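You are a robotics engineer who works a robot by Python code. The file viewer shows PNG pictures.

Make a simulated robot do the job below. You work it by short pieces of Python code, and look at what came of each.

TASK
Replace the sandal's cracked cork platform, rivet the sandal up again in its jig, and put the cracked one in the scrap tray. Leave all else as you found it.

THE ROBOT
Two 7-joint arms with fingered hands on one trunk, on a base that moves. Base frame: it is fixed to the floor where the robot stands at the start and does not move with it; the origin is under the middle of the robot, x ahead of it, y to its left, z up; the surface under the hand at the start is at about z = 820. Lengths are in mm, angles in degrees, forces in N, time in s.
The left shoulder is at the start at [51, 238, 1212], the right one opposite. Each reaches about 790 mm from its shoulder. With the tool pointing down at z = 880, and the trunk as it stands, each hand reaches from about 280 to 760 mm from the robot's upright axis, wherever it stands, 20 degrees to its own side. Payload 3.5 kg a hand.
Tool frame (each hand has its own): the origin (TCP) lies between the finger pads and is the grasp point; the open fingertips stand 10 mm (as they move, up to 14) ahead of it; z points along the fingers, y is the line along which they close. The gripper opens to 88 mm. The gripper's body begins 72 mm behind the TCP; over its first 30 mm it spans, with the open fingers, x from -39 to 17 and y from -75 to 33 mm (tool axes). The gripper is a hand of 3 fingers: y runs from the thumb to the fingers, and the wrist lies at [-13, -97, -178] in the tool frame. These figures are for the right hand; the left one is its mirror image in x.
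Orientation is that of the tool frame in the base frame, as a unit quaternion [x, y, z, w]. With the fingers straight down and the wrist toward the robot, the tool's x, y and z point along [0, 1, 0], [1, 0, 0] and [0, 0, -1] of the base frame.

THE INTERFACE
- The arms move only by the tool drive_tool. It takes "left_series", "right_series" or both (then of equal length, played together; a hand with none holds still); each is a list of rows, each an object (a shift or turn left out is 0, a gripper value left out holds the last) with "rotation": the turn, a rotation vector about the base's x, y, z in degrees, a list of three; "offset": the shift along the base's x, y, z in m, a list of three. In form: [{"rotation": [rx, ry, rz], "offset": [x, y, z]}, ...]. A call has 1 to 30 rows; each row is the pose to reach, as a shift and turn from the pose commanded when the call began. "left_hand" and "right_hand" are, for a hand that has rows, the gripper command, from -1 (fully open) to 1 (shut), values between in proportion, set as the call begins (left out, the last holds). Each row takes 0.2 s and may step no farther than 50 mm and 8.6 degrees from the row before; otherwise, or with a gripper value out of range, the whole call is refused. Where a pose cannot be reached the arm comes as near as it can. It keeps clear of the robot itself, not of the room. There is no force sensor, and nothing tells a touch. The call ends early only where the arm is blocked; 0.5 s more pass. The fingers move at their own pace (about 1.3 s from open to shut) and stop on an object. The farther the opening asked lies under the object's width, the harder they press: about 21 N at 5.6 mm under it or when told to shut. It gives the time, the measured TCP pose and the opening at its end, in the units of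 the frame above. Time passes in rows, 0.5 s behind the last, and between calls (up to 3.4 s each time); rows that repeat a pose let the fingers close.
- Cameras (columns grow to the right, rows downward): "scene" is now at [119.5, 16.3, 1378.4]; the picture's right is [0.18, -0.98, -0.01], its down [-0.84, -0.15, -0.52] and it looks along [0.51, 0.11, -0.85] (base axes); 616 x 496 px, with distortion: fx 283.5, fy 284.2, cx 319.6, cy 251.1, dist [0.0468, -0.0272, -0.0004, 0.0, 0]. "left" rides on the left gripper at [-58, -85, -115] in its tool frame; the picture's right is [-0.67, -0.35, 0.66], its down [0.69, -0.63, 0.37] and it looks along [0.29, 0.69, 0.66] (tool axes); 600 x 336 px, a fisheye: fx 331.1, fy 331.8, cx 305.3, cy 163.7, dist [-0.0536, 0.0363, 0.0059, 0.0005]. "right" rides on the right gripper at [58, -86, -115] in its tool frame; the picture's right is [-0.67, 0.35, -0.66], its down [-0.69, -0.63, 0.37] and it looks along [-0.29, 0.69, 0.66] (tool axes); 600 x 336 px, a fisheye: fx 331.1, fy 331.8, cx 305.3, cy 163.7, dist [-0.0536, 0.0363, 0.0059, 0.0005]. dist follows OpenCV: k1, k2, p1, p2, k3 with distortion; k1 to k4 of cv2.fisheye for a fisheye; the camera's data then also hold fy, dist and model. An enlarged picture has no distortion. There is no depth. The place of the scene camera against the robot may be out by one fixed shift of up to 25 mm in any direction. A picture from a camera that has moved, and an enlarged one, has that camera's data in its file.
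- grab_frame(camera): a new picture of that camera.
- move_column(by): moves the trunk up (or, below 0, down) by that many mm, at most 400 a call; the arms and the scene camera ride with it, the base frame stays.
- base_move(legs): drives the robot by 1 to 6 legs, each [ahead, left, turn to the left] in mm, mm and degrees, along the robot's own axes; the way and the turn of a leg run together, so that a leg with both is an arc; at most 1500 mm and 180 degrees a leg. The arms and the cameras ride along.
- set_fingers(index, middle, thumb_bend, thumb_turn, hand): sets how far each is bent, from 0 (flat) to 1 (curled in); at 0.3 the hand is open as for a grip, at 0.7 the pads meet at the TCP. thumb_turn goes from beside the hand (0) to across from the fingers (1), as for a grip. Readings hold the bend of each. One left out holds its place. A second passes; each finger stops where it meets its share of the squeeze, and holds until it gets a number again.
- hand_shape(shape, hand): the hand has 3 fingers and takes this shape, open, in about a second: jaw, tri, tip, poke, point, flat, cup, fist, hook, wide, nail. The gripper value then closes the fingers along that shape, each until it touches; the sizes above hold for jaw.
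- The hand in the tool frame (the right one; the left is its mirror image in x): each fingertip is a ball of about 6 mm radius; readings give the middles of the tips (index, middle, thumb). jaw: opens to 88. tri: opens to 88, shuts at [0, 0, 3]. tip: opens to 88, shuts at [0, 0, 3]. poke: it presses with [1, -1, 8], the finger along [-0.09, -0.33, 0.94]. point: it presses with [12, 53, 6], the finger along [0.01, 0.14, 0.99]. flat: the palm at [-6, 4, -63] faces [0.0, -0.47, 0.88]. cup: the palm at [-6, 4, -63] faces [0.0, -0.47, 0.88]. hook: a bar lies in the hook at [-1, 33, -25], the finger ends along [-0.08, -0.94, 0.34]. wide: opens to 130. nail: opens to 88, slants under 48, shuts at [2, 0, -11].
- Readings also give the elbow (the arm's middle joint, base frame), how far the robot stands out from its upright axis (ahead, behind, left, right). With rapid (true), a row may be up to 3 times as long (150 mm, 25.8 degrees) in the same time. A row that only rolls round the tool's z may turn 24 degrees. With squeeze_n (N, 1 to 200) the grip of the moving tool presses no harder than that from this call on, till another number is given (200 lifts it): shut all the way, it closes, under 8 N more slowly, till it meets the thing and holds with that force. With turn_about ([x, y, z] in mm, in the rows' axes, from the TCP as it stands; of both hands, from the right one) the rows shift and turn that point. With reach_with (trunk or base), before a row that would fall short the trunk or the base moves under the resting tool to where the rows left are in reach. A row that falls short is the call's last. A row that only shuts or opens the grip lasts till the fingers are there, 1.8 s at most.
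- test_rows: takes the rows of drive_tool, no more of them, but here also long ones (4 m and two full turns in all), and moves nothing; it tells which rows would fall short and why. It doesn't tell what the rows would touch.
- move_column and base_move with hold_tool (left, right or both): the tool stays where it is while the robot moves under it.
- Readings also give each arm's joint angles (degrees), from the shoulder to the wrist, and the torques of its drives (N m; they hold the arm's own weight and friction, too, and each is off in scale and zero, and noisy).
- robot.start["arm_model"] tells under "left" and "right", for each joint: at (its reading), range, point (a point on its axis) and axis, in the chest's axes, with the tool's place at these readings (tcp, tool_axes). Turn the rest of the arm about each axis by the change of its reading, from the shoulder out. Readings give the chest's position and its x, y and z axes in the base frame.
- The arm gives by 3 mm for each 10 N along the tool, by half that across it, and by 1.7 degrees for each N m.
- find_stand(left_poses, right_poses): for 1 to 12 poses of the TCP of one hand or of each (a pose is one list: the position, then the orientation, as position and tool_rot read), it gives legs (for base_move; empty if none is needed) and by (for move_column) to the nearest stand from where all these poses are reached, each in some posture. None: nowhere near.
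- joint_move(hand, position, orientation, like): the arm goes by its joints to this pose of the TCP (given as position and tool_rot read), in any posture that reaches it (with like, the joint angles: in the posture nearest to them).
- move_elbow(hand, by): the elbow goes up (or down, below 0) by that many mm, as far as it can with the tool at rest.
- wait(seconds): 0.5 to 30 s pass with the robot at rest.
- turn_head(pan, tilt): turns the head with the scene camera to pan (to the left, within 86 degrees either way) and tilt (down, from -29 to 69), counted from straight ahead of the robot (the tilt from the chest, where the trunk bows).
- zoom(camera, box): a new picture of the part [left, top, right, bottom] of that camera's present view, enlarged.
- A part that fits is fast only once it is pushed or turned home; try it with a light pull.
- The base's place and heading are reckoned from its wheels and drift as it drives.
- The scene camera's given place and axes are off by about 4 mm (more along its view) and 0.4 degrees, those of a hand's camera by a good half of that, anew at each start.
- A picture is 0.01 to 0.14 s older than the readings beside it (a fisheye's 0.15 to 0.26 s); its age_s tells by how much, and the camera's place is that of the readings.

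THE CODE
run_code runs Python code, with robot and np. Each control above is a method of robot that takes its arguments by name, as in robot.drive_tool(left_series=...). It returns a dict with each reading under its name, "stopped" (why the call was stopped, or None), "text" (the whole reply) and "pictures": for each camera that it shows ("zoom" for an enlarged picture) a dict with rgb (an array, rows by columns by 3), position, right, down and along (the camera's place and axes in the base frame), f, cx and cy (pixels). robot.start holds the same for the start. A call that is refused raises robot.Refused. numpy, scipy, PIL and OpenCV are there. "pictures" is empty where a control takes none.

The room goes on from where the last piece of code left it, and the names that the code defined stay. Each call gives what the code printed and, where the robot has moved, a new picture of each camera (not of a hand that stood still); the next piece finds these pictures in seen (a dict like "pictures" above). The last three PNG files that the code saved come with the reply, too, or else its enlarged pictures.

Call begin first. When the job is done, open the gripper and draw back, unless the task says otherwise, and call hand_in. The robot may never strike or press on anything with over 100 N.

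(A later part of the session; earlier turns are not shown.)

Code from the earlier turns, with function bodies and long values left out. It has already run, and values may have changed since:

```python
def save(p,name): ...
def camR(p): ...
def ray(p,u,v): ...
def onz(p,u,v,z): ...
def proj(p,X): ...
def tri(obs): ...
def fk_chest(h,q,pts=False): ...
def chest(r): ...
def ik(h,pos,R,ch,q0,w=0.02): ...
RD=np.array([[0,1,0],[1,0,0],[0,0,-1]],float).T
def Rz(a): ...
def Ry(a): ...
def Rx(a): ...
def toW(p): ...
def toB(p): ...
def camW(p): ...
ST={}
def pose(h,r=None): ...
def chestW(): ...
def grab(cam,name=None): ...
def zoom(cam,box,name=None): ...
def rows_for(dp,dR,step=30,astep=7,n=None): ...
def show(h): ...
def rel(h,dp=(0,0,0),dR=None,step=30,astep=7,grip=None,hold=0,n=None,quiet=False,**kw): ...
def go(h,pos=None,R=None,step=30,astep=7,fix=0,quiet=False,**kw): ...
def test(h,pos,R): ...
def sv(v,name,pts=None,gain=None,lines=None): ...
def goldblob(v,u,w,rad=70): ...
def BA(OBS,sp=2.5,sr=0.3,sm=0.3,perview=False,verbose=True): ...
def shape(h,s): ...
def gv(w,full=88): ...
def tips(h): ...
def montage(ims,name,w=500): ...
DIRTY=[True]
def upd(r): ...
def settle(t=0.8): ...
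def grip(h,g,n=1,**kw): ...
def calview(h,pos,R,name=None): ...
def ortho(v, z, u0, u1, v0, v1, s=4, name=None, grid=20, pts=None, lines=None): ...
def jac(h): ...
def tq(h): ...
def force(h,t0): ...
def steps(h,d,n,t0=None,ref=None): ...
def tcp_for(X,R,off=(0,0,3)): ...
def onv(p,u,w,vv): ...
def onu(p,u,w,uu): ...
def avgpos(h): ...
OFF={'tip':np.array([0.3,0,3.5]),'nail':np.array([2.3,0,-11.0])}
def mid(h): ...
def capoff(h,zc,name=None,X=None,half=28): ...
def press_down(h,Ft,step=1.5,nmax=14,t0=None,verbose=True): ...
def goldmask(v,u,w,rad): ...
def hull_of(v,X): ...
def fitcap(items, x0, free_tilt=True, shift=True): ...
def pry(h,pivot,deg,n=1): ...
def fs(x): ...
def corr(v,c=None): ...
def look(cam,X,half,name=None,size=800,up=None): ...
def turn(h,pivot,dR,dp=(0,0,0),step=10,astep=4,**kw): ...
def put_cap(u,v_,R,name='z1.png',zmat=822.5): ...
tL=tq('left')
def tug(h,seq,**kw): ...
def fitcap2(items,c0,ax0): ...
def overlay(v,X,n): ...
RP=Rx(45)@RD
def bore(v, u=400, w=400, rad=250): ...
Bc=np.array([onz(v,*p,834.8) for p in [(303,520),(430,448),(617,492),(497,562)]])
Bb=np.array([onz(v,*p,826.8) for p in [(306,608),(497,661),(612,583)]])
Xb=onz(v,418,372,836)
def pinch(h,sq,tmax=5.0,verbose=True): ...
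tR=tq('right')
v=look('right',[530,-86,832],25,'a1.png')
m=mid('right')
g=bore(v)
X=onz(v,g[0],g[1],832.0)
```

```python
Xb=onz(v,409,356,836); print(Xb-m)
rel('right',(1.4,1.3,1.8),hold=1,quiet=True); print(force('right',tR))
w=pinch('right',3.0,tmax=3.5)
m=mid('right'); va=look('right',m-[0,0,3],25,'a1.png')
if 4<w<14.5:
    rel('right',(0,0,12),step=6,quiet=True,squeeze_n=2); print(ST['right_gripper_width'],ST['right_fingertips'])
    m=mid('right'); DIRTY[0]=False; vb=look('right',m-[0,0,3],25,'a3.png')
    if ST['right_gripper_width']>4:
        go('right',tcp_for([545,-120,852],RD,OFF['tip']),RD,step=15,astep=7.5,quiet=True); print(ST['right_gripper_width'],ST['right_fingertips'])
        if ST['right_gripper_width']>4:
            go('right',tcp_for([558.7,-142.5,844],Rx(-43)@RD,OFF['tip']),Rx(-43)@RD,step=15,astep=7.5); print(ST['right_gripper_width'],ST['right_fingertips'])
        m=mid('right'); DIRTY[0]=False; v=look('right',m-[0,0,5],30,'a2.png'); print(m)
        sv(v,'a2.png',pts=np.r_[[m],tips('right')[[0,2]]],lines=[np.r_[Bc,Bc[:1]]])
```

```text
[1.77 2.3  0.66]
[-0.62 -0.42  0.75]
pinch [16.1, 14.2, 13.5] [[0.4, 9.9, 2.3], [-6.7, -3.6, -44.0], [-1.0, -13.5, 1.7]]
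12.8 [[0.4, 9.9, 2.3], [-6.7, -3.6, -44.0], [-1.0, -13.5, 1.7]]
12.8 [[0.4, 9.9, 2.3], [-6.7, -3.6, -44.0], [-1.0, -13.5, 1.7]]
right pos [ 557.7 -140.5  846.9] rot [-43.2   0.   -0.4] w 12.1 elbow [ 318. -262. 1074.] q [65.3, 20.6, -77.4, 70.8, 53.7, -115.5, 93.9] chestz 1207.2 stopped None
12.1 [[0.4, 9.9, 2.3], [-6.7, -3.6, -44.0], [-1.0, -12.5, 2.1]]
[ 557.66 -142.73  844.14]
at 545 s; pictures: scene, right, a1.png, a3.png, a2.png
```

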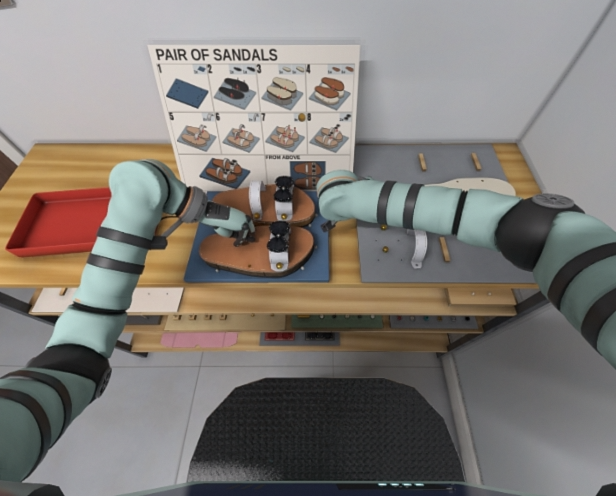

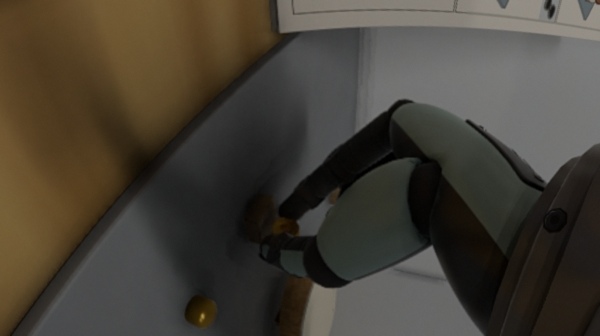

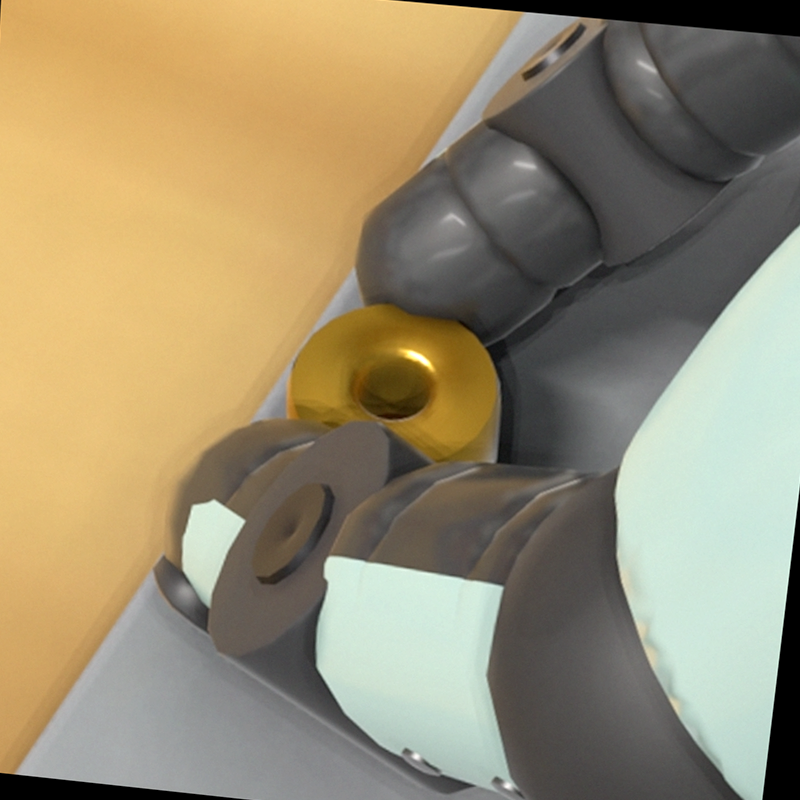

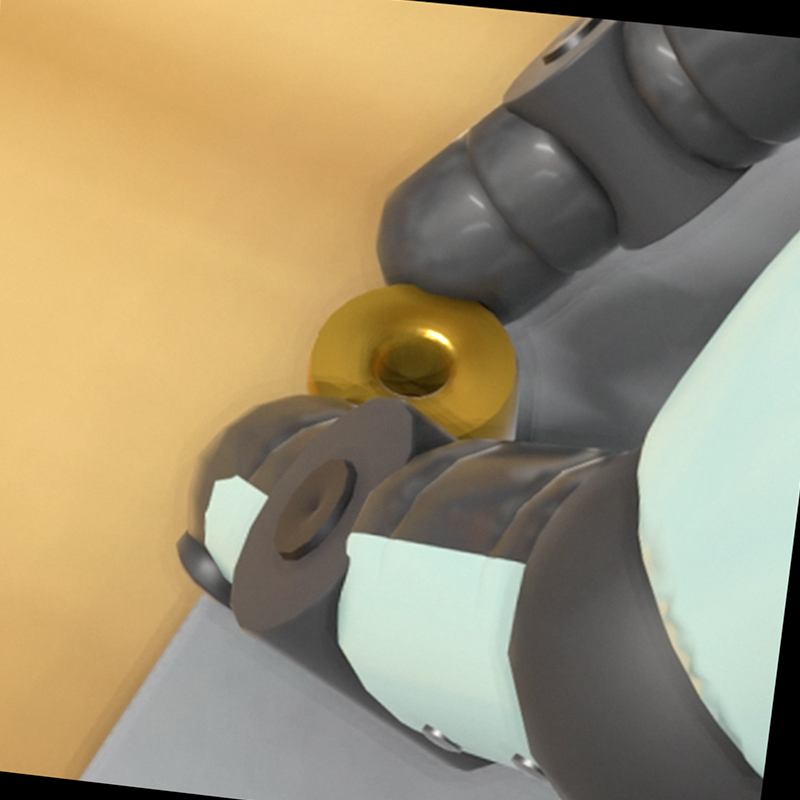

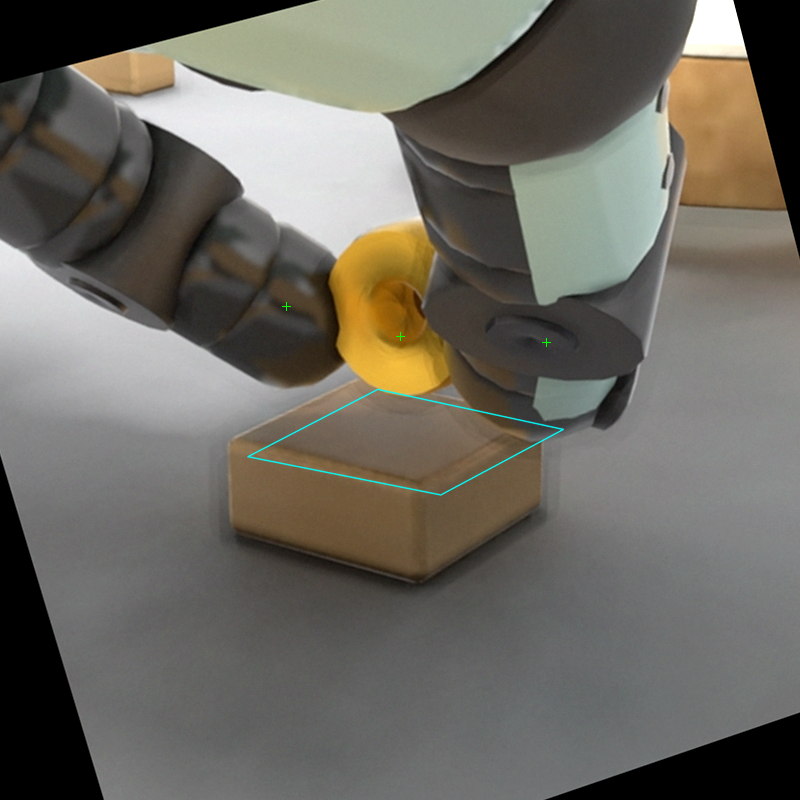

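```python
tR=tq('right')
rel('right',(0.9,0.6,-3.8),step=2,hold=1,quiet=True); print(force('right',tR),ST['right_gripper_width'])
m=mid('right'); DIRTY[0]=False; va=look('right',m-[0,0,3],25,'a1.png'); print(m)
grip('right',gv(19))
m=mid('right'); v=look('right',m-[0,0,3],25,'a2.png'); print(m)
```

```text
[ 0.37 -0.76  0.29] 11.8
[ 560.03 -140.83  841.24]
grip 0.568 w 20.2 [0.61, 0.93, 0.62, 1.0] [[-0.2, 15.7, 2.6], [-6.8, -3.1, -40.0], [-0.3, -16.2, 2.9]] [ 559.1 -139.5  842.4]
[ 559.05 -141.64  839.64]
at 548 s; pictures: scene, right, a1.png, a2.png
```

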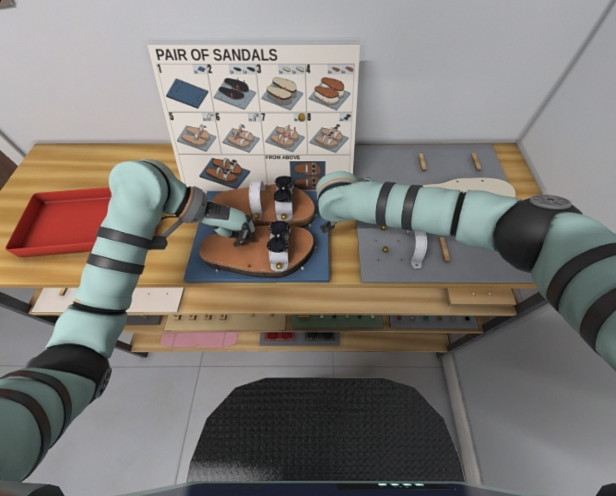

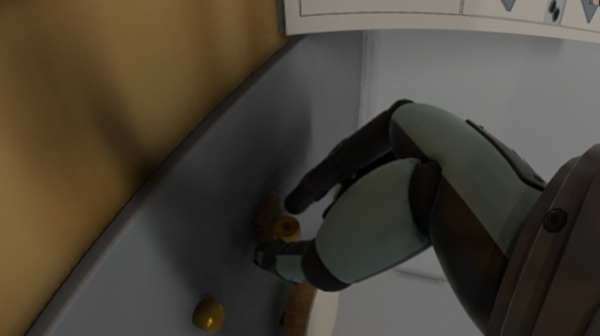

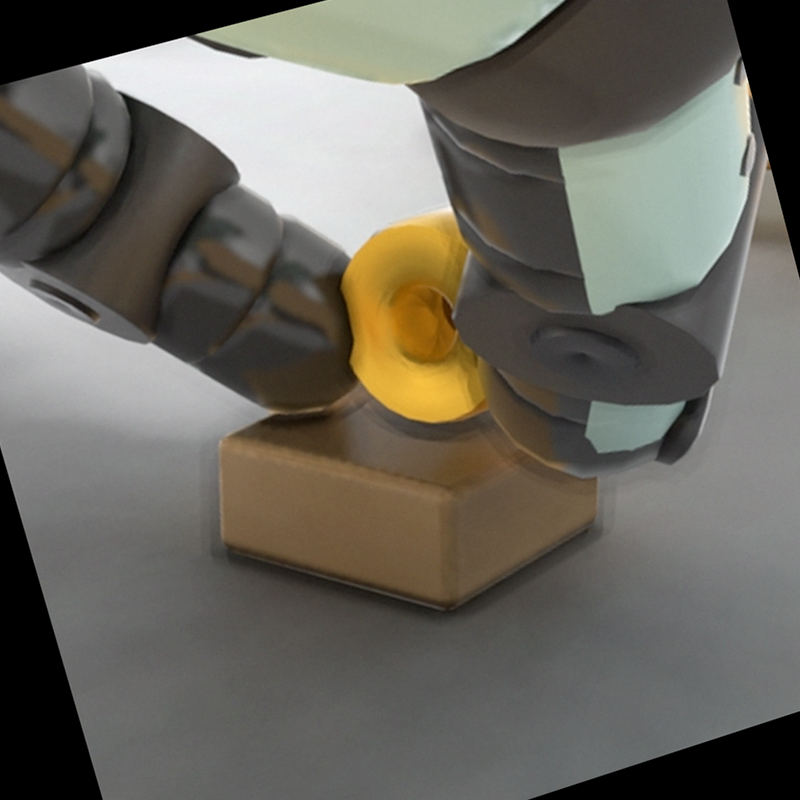

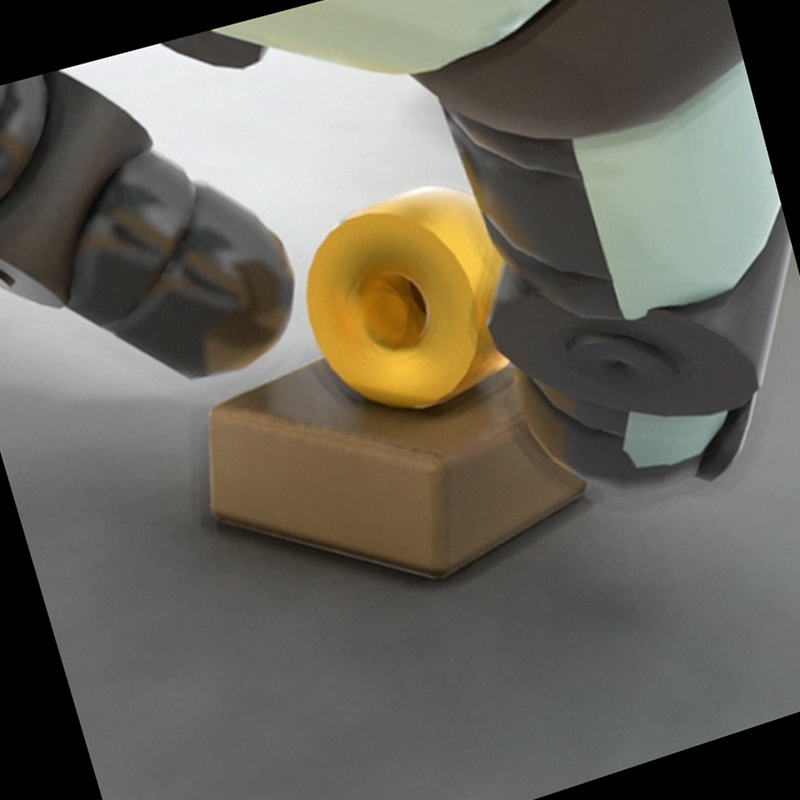

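```python
Xbase=onz(v,392,310,841.3); print(Xbase, Xbase-m)
Bc2=np.array([onz(v,*p,834.8) for p in [(210,405),(440,458)]]); print(Bc2)
rel('right',(0,0,16),step=6,quiet=True)
R42=Rx(43)@RD
turn('right',mid('right'),R42@pose('right')[1].T,dp=(0,-3,0),astep=7.5)
m=mid('right'); v=look('right',[559,-145,841],25,'a1.png'); print(m)
v2=look('scene',[559,-145,841],35,'a2.png')
```

```text
[ 561.62 -144.56  841.3 ] [ 2.56 -2.92  1.66]
[[ 571.49 -138.26  834.8 ]
 [ 553.97 -138.5   834.8 ]]
right pos [ 558.4 -146.8  859.3] rot [43.  -0.1  0.2] w 20.2 elbow [ 237. -433. 1074.] q [45.9, 51.8, -59.8, 84.9, 75.6, -22.2, 56.9] chestz 1208.1 stopped None
[ 558.38 -144.21  856.94]
at 553 s; pictures: scene, right, a1.png, a2.png
```

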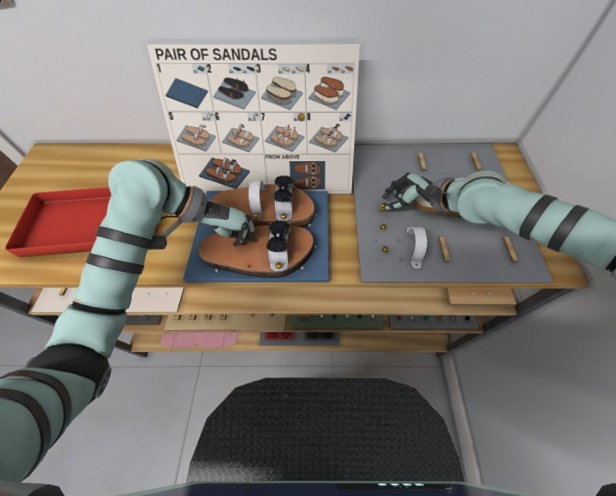

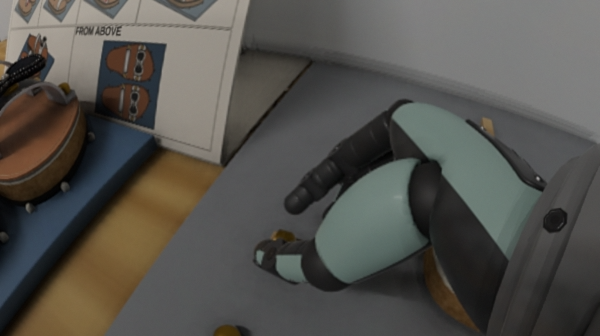

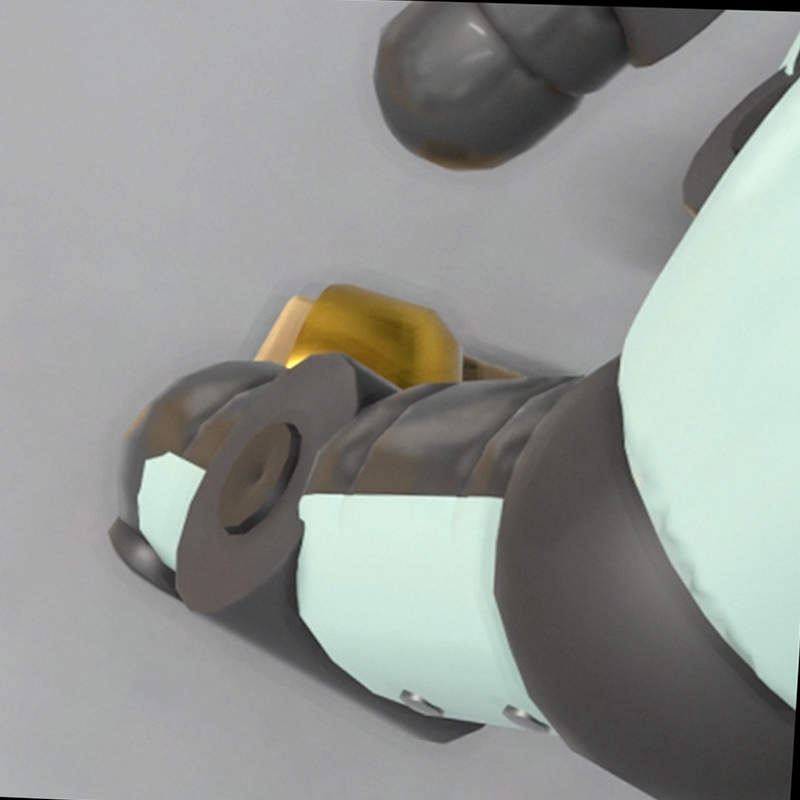

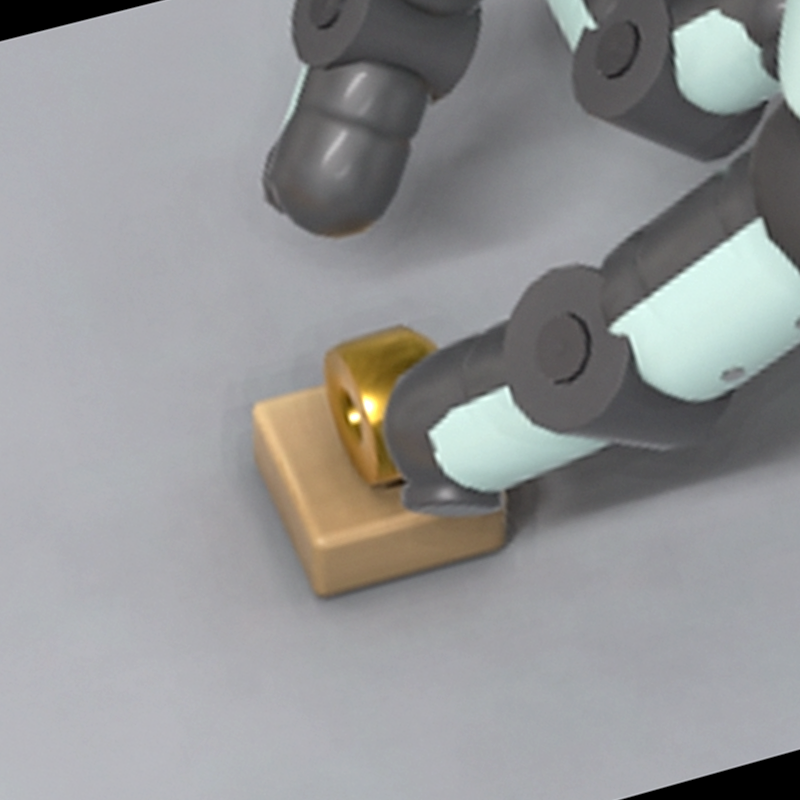

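```python
rel('right',(1.2,-1.0,-15),step=5,hold=1,quiet=True)
v=look('right',[560,-145,841],25,'a1.png'); m=mid('right'); print(m)
c=goldmask(v,400,400,250)
g=goldblob(v,400,400,250); X=onz(v,g[0],g[1],841.3); print(X,X-m)
sv(v,'a1.png',pts=np.r_[[X,m],tips('right')[[0,2]]])
v2=look('scene',[559,-145,841],35,'a2.png')
```

```text
[ 559.27 -145.68  841.54]
[ 557.97 -143.56  841.3 ] [-1.3   2.12 -0.24]
at 555 s; pictures: scene, right, a1.png, a2.png
```

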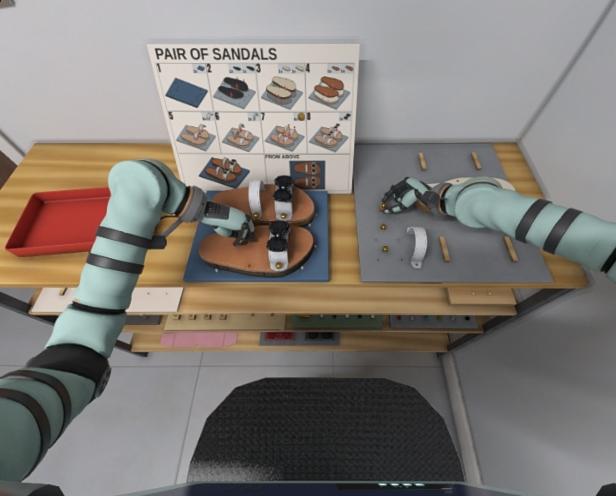

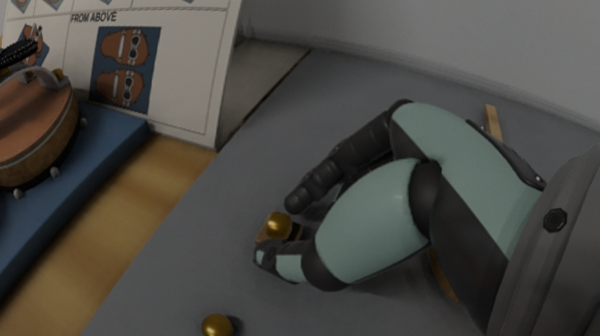

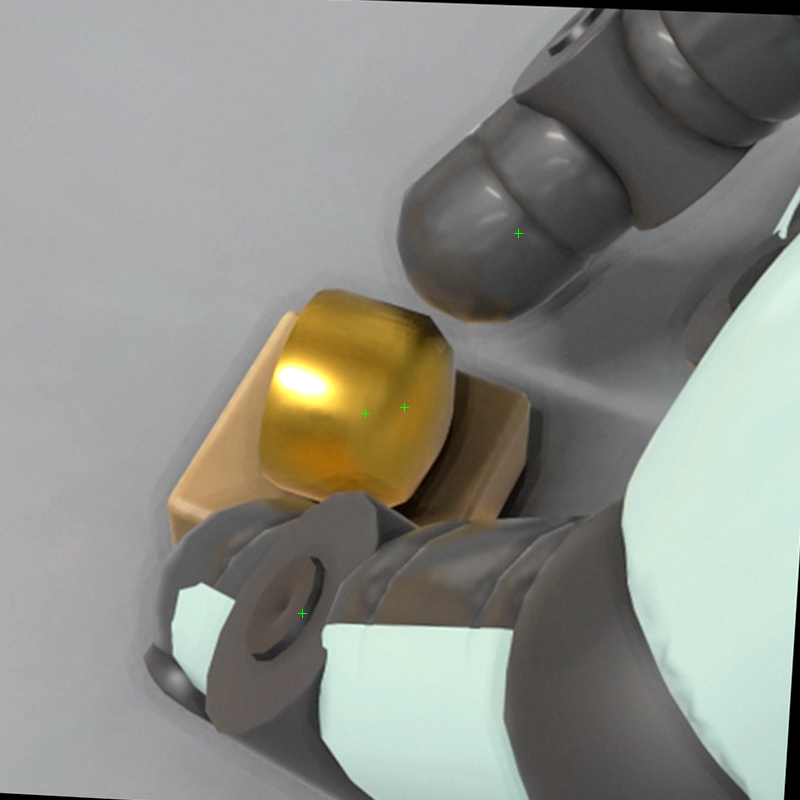

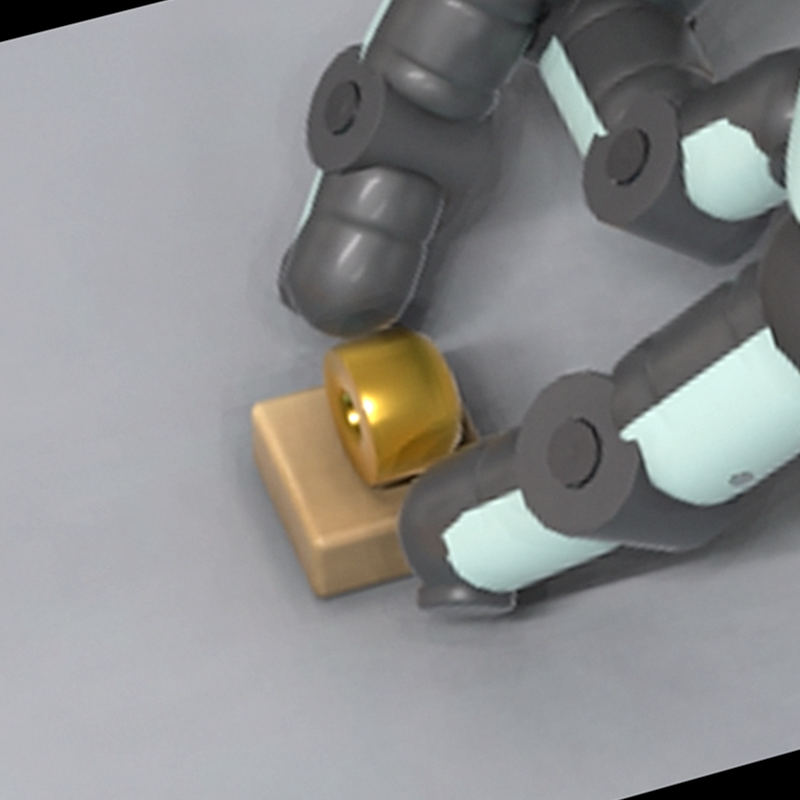

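```python
rel('right',(-0.5,1.9,0),hold=1,quiet=True)
w=pinch('right',2.5,tmax=4)
m=mid('right'); va=look('right',m-[0,0,3],25,'a1.png')
if 4<w<14.5:
    rel('right',(0,0,6),step=3,quiet=True,squeeze_n=2); print(ST['right_gripper_width'],ST['right_fingertips'])
    if ST['right_gripper_width']>4:
        turn('right',mid('right'),Rx(-44)@RD@pose('right')[1].T,dp=(1.0,-1.0,-3),astep=7.5); print(ST['right_gripper_width'],ST['right_fingertips'])
        m=mid('right'); DIRTY[0]=False; v=look('right',m-[0,0,5],25,'a2.png'); print(m)
        sv(v,'a2.png',pts=np.r_[[m],tips('right')[[0,2]]],lines=[np.r_[Bc,Bc[:1]]])
```

```text
pinch [7.7, 6.9] [[1.0, 10.9, 4.0], [-6.5, -3.5, -43.6], [-0.4, -10.4, 3.6]]
6.0 [[0.0, 11.9, 4.6], [-6.5, -3.5, -43.6], [-0.4, -10.4, 3.6]]
right pos [ 560.  -142.5  848. ] rot [-44.1  -0.6   0. ] w 6.0 elbow [ 318. -262. 1069.] q [64.3, 20.5, -75.9, 70.7, 51.4, -115.6, 92.4] chestz 1207.4 stopped None
6.0 [[0.0, 11.9, 4.6], [-6.5, -3.5, -43.6], [0.5, -10.3, 3.3]]
[ 560.07 -144.74  845.28]
at 562 s; pictures: scene, right, a1.png, a2.png
```

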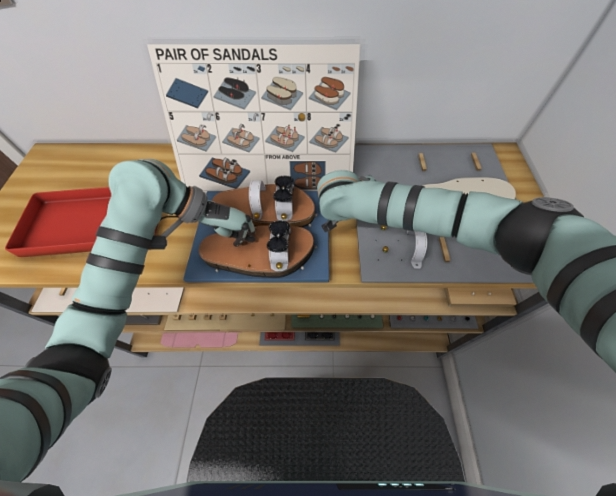

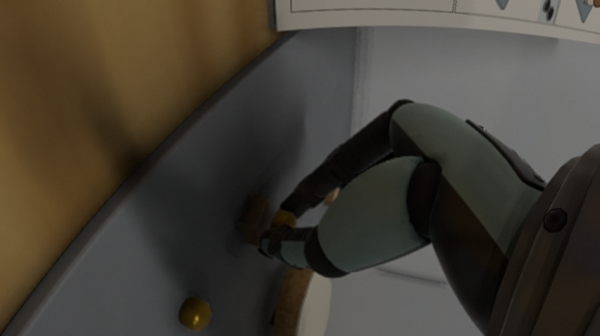

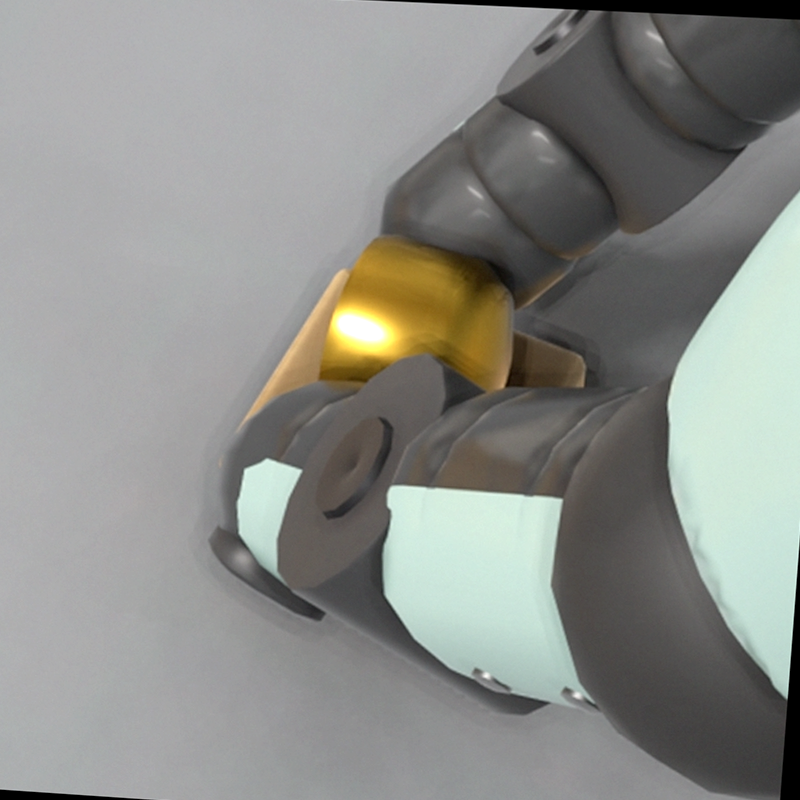

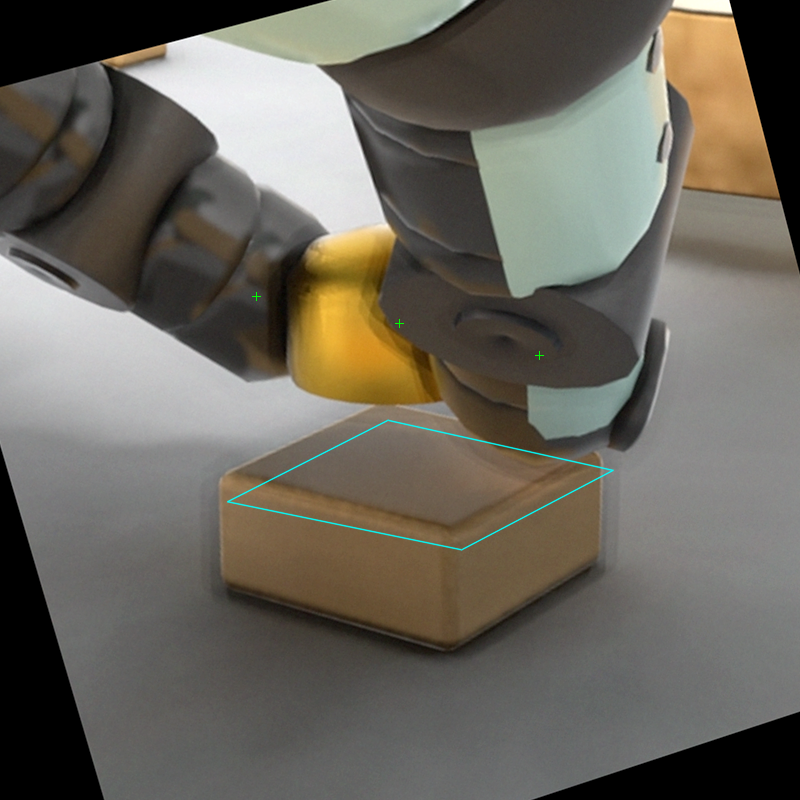

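```python
tR=tq('right')
rel('right',(0.2,0,-5.0),step=2,hold=1,quiet=True); print(force('right',tR),ST['right_gripper_width'])
grip('right',gv(19))
m=mid('right'); v=look('right',m-[0,0,3],25,'a2.png'); print(m)
rel('right',(0,0,18),step=6,quiet=True)
turn('right',mid('right'),RD@pose('right')[1].T,dp=(-20,20,40),astep=7.5,step=20)
v=look('right',[559,-145,839],25,'a1.png')
```

```text
[-0.56  0.67  2.41] 5.7
grip 0.568 w 18.7 [0.6, 0.93, 0.61, 1.0] [[0.6, 15.9, 4.8], [-7.6, -2.6, -39.8], [0.8, -16.1, 2.9]] [ 561.1 -142.5  841.9]
[ 561.15 -144.75  839.18]
right pos [ 541.1 -125.5  900.3] rot [0.  0.3 0. ] w 18.5 elbow [ 286. -380. 1088.] q [56.8, 42.2, -58.6, 99.1, 58.6, -89.1, 92.9] chestz 1206.9 stopped None
at 569 s; pictures: scene, right, a2.png, a1.png
```

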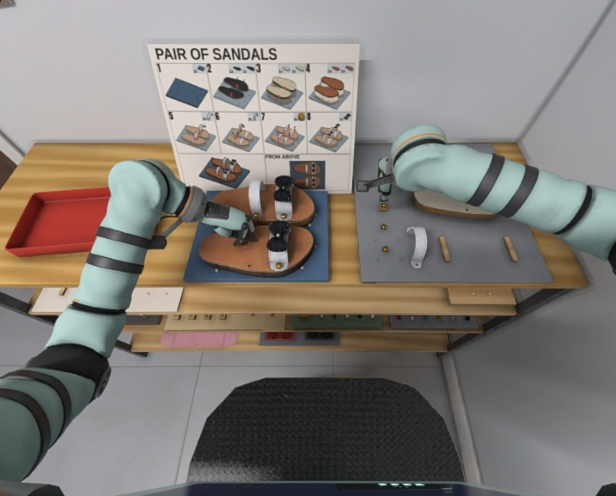

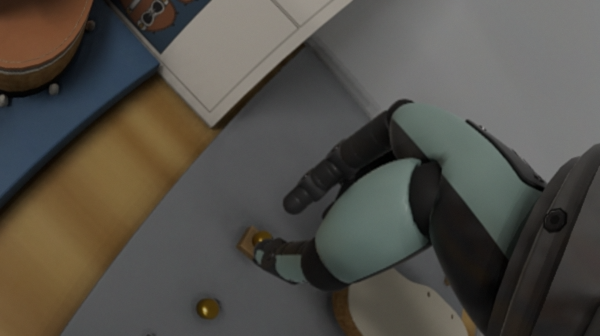

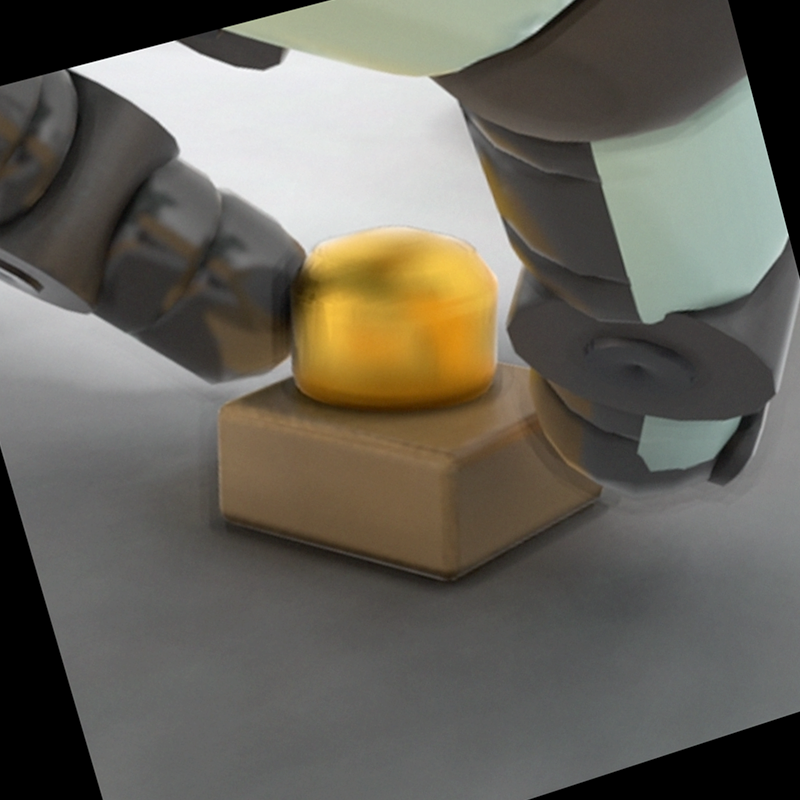

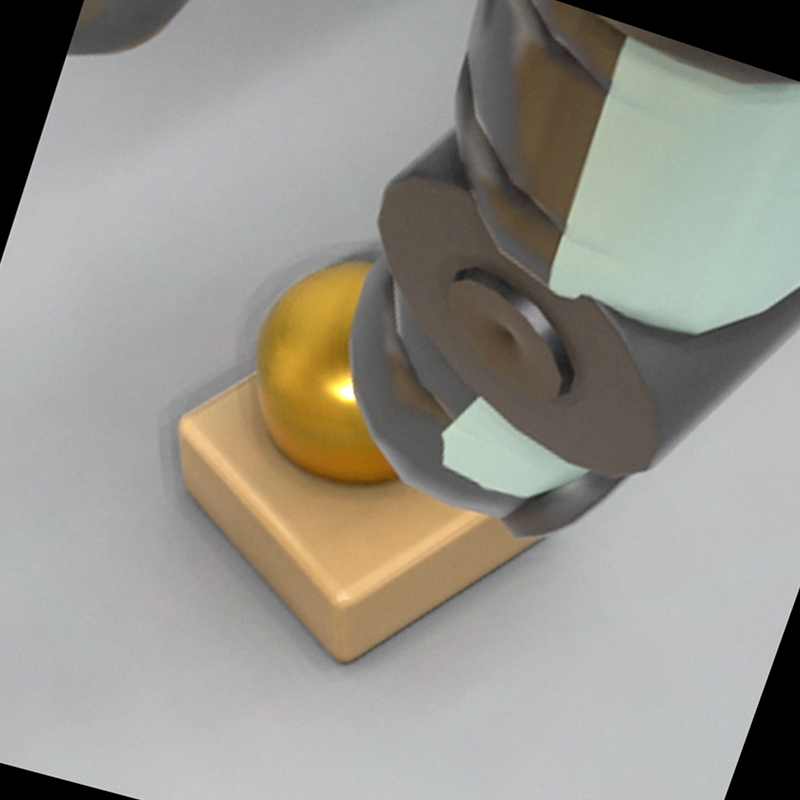

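```python
R65=Rx(62)@RD
grip('right',1,squeeze_n=10)
test('right',[452,62,880],R65)
go('right',(480,-60,930),Rx(25)@RD,step=30,astep=7.5,quiet=True)
go('right',(452,10,900),R65,step=25,astep=7.5)
v=look('right',[430,87,880],75,'a1.png')
v2=look('scene',[430,87,880],90,'a2.png')
print(force('left',tL)); show('left')
```

```text
grip 1 w 0.0 [0.7, 1.0, 0.7, 1.0] [[1.2, 1.5, 3.1], [-6.9, -3.1, -48.6], [-1.2, -5.1, 1.6]] [ 541.2 -125.7  900.2]
every row is in reach
right fingertips at the last pose, as now bent (base frame): [[464.0, -56.0, 881.0], [442.0, -100.0, 897.0], [457.0, -56.0, 879.0]]
right pos [451.9   8.9 897.9] rot [62.2  0.1  0.2] w 0.0 elbow [ 179. -380.  978.] q [27.7, 35.0, -47.4, 106.0, 35.1, -29.9, 93.9] chestz 1207.3 stopped None
[ 3.68 -1.38 11.98]
left pos [439.1 163.3 867.7] rot [ -5.9  -6.  -85.3] w 0.2 elbow [176. 344. 954.] q [24.6, 22.9, -5.8, 94.9, 104.6, -112.4, -24.7] chestz 1207.3 stopped None
at 575 s; pictures: scene, right, a1.png, a2.png
```

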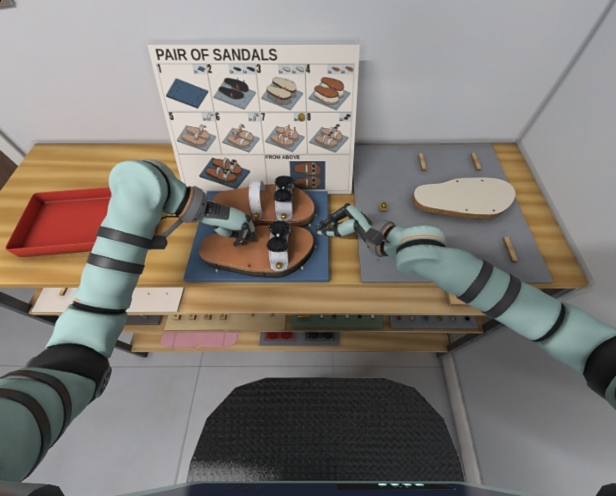

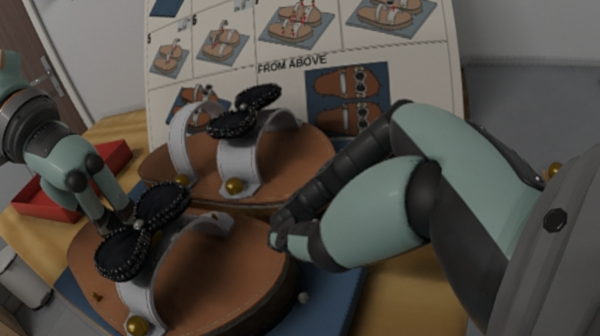

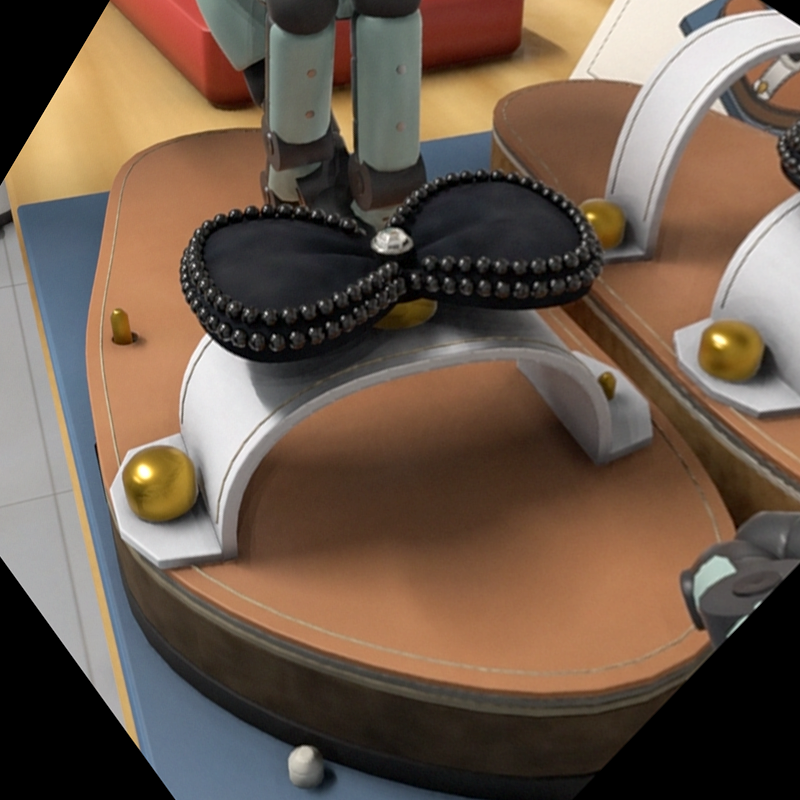

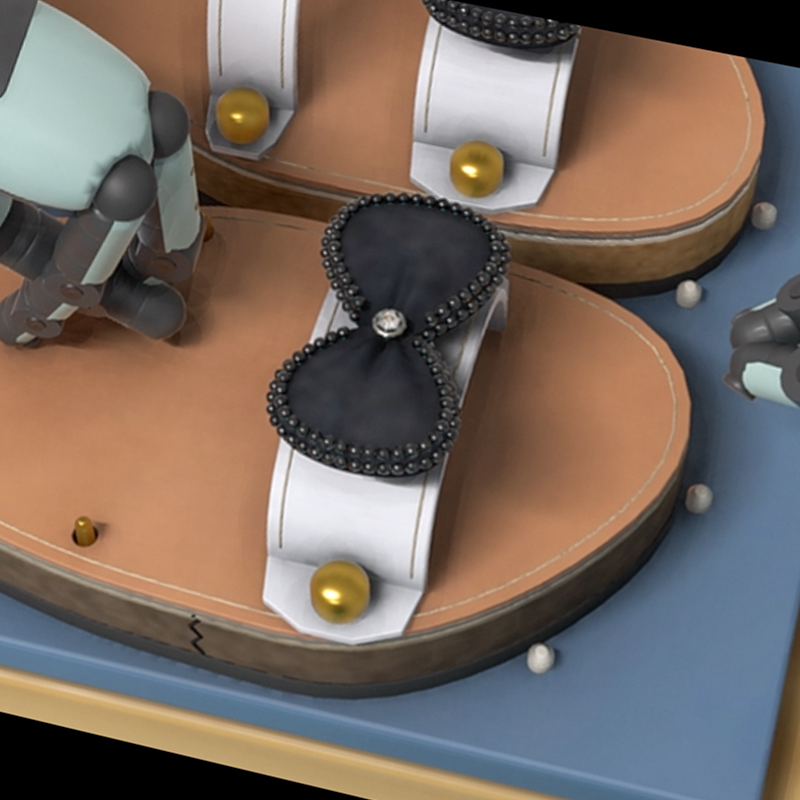

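```python
for p in [(237,555),(245,490),(290,425),(370,380),(450,360),(520,360),(570,385),(597,430),(600,460)]:
    print(p,onv(v,*p,69).round(1))
print(onz(v,237,555,863.5),onz(v,600,460,863.5))
g=goldblob(v,160,485,60); print(g,onz(v,g[0],g[1],870)); 
g2=goldblob(v2,340,592,50); print(tri([(v,g[0],g[1]),(v2,g2[0],g2[1])]))
print(tri([(v,390,240),(v2,389,322)]))
```

```text
(237, 555) [393.2  69.  869.1]
(245, 490) [395.8  69.  883.1]
(290, 425) [404.2  69.  894.2]
(370, 380) [417.9  69.  899.6]
(450, 360) [431.9  69.  900. ]
(520, 360) [445.   69.  896.8]
(570, 385) [455.4  69.  888.9]
(597, 430) [462.3  69.  876.8]
(600, 460) [463.9  69.  869. ]
[394.14  74.7  863.5 ] [467.83  74.64 863.5 ]
(160.23444319740616, 483.9413892006485, np.float64(71.44966028341656)) [384.47  91.08 870.  ]
(array([384.08,  88.78, 871.74]), array([0.24, 0.24]))
(array([428.58,  88.75, 912.69]), array([0.38, 0.38]))
at 575 s; pictures: none, as the robot has not moved
```

```python
R75=Rx(74)@RD
go('right',(442,35,890),R75,step=15,astep=6,quiet=True)
go('right',(442,58,884),R75,step=10,fix=1)
print(tips('right'))
v=look('right',[430,80,880],60,'a1.png')
v2=look('scene',[440,70,880],60,'a2.png')
```

```text
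right pos [442.4  58.  886.7] rot [73.9  0.   0.4] w 0.0 elbow [ 163. -336.  951.] q [24.1, 25.2, -48.2, 97.1, 30.1, -15.1, 88.6] chestz 1207.3 stopped None
[[443.85  61.31 887.  ]
 [440.19   9.33 893.03]
 [437.26  59.17 885.09]]
at 578 s; pictures: scene, right, a1.png, a2.png
```

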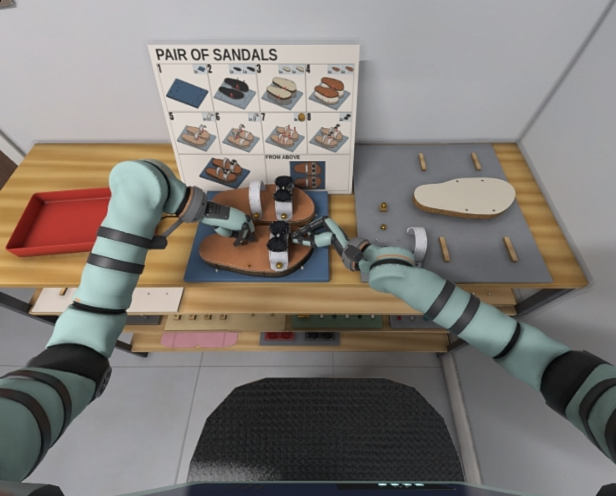

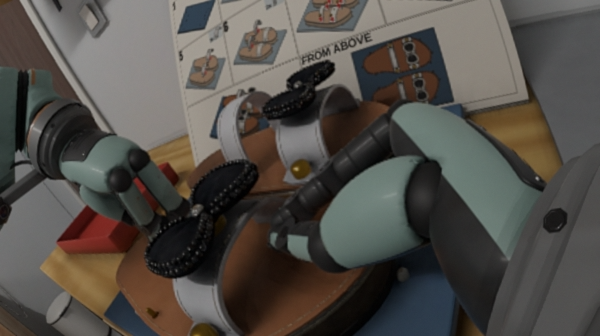

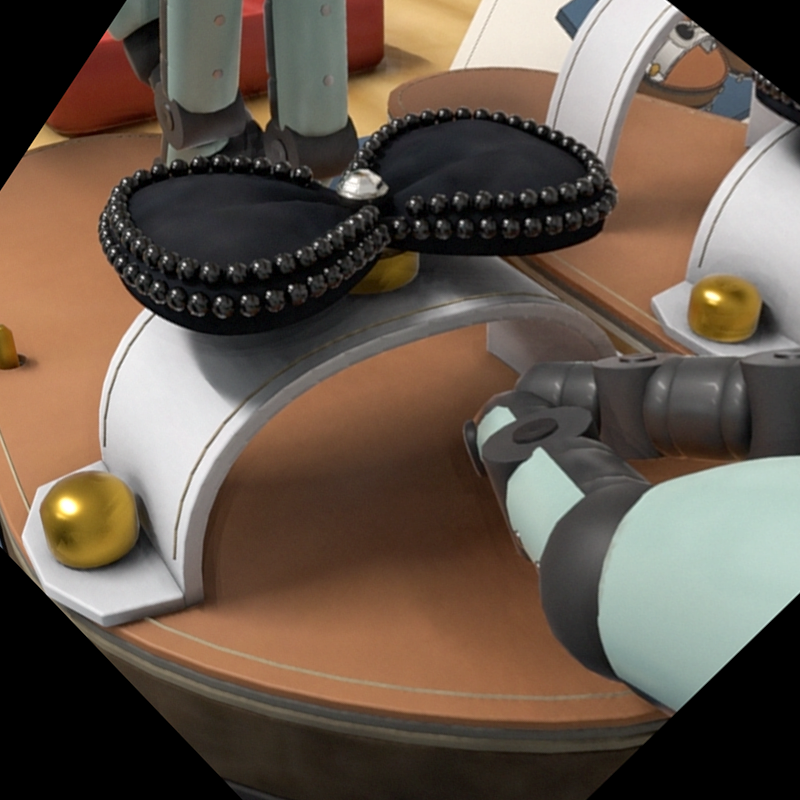

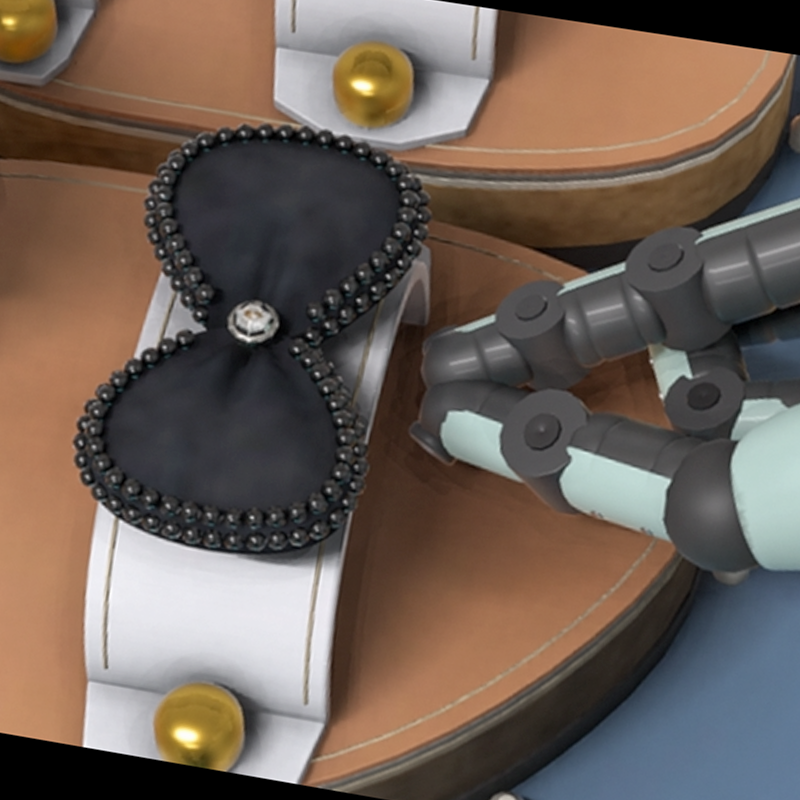

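```python
rel('left',(0,0,-2.5),hold=1,quiet=True); print('L',force('left',tL))
rel('right',(2,0,-4.5),hold=1,quiet=True)
rel('right',(0,19,0),step=5,hold=1)
rel('right',(0,0,1.0),hold=1,quiet=True)
tR=tq('right')
def capz():
    DIRTY[0]=False
    v=look('right',[388,89,870],22); g=goldblob(v,400,400,220); return v,g
v0,g0=capz(); sv(v0,'b0.png'); print(g0, onv(v0,g0[0],g0[1],89))
for i in range(6):
    rel('right',(0,0,1.5),hold=1,quiet=True); F=force('right',tR); print(i,pose('right')[0].round(1),F.round(1),'L',force('left',tL).round(1))
    if F[2]<-3: break
v1,g1=capz(); sv(v1,'b1.png'); print(g1, onv(v1,g1[0],g1[1],89))
montage(['b0.png','b1.png'],'a2.png',600)
v=look('right',[430,80,880],60,'a1.png')
```

```text
L [ 4.74 -2.37 14.47]
right pos [443.8  77.9 881.5] rot [74.1 -0.   0.3] w 0.0 elbow [ 163. -316.  938.] q [24.3, 21.2, -48.0, 94.3, 28.8, -15.6, 87.7] chestz 1207.1 stopped None
(331.26397405557015, 379.10017705320354, np.float64(246.0215942917365)) [384.17  89.   872.36]
0 [443.6  77.1 883.9] [ 0.6  0.1 -0.6] L [ 4.3 -2.2 15.4]
1 [443.5  78.3 885.9] [1.6 0.5 0.4] L [ 4.5 -2.3 15. ]
2 [444.4  76.8 886.4] [1.4 0.4 0.5] L [ 4.6 -2.1 15.7]
3 [442.8  76.8 888.5] [1.6 0.1 0.6] L [ 4.4 -1.9 15.6]
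4 [443.2  77.1 889.7] [1.3 0.2 0.4] L [ 4.3 -2.2 15.4]
5 [444.3  77.7 889.9] [ 0.3 -0.7  0.8] L [ 4.6 -2.2 15.6]
(351.01978574050287, 344.1651602740564, np.float64(235.59087043876556)) [385.32  89.   874.72]
at 584 s; pictures: scene, right, b1.png, a2.png, a1.png
```

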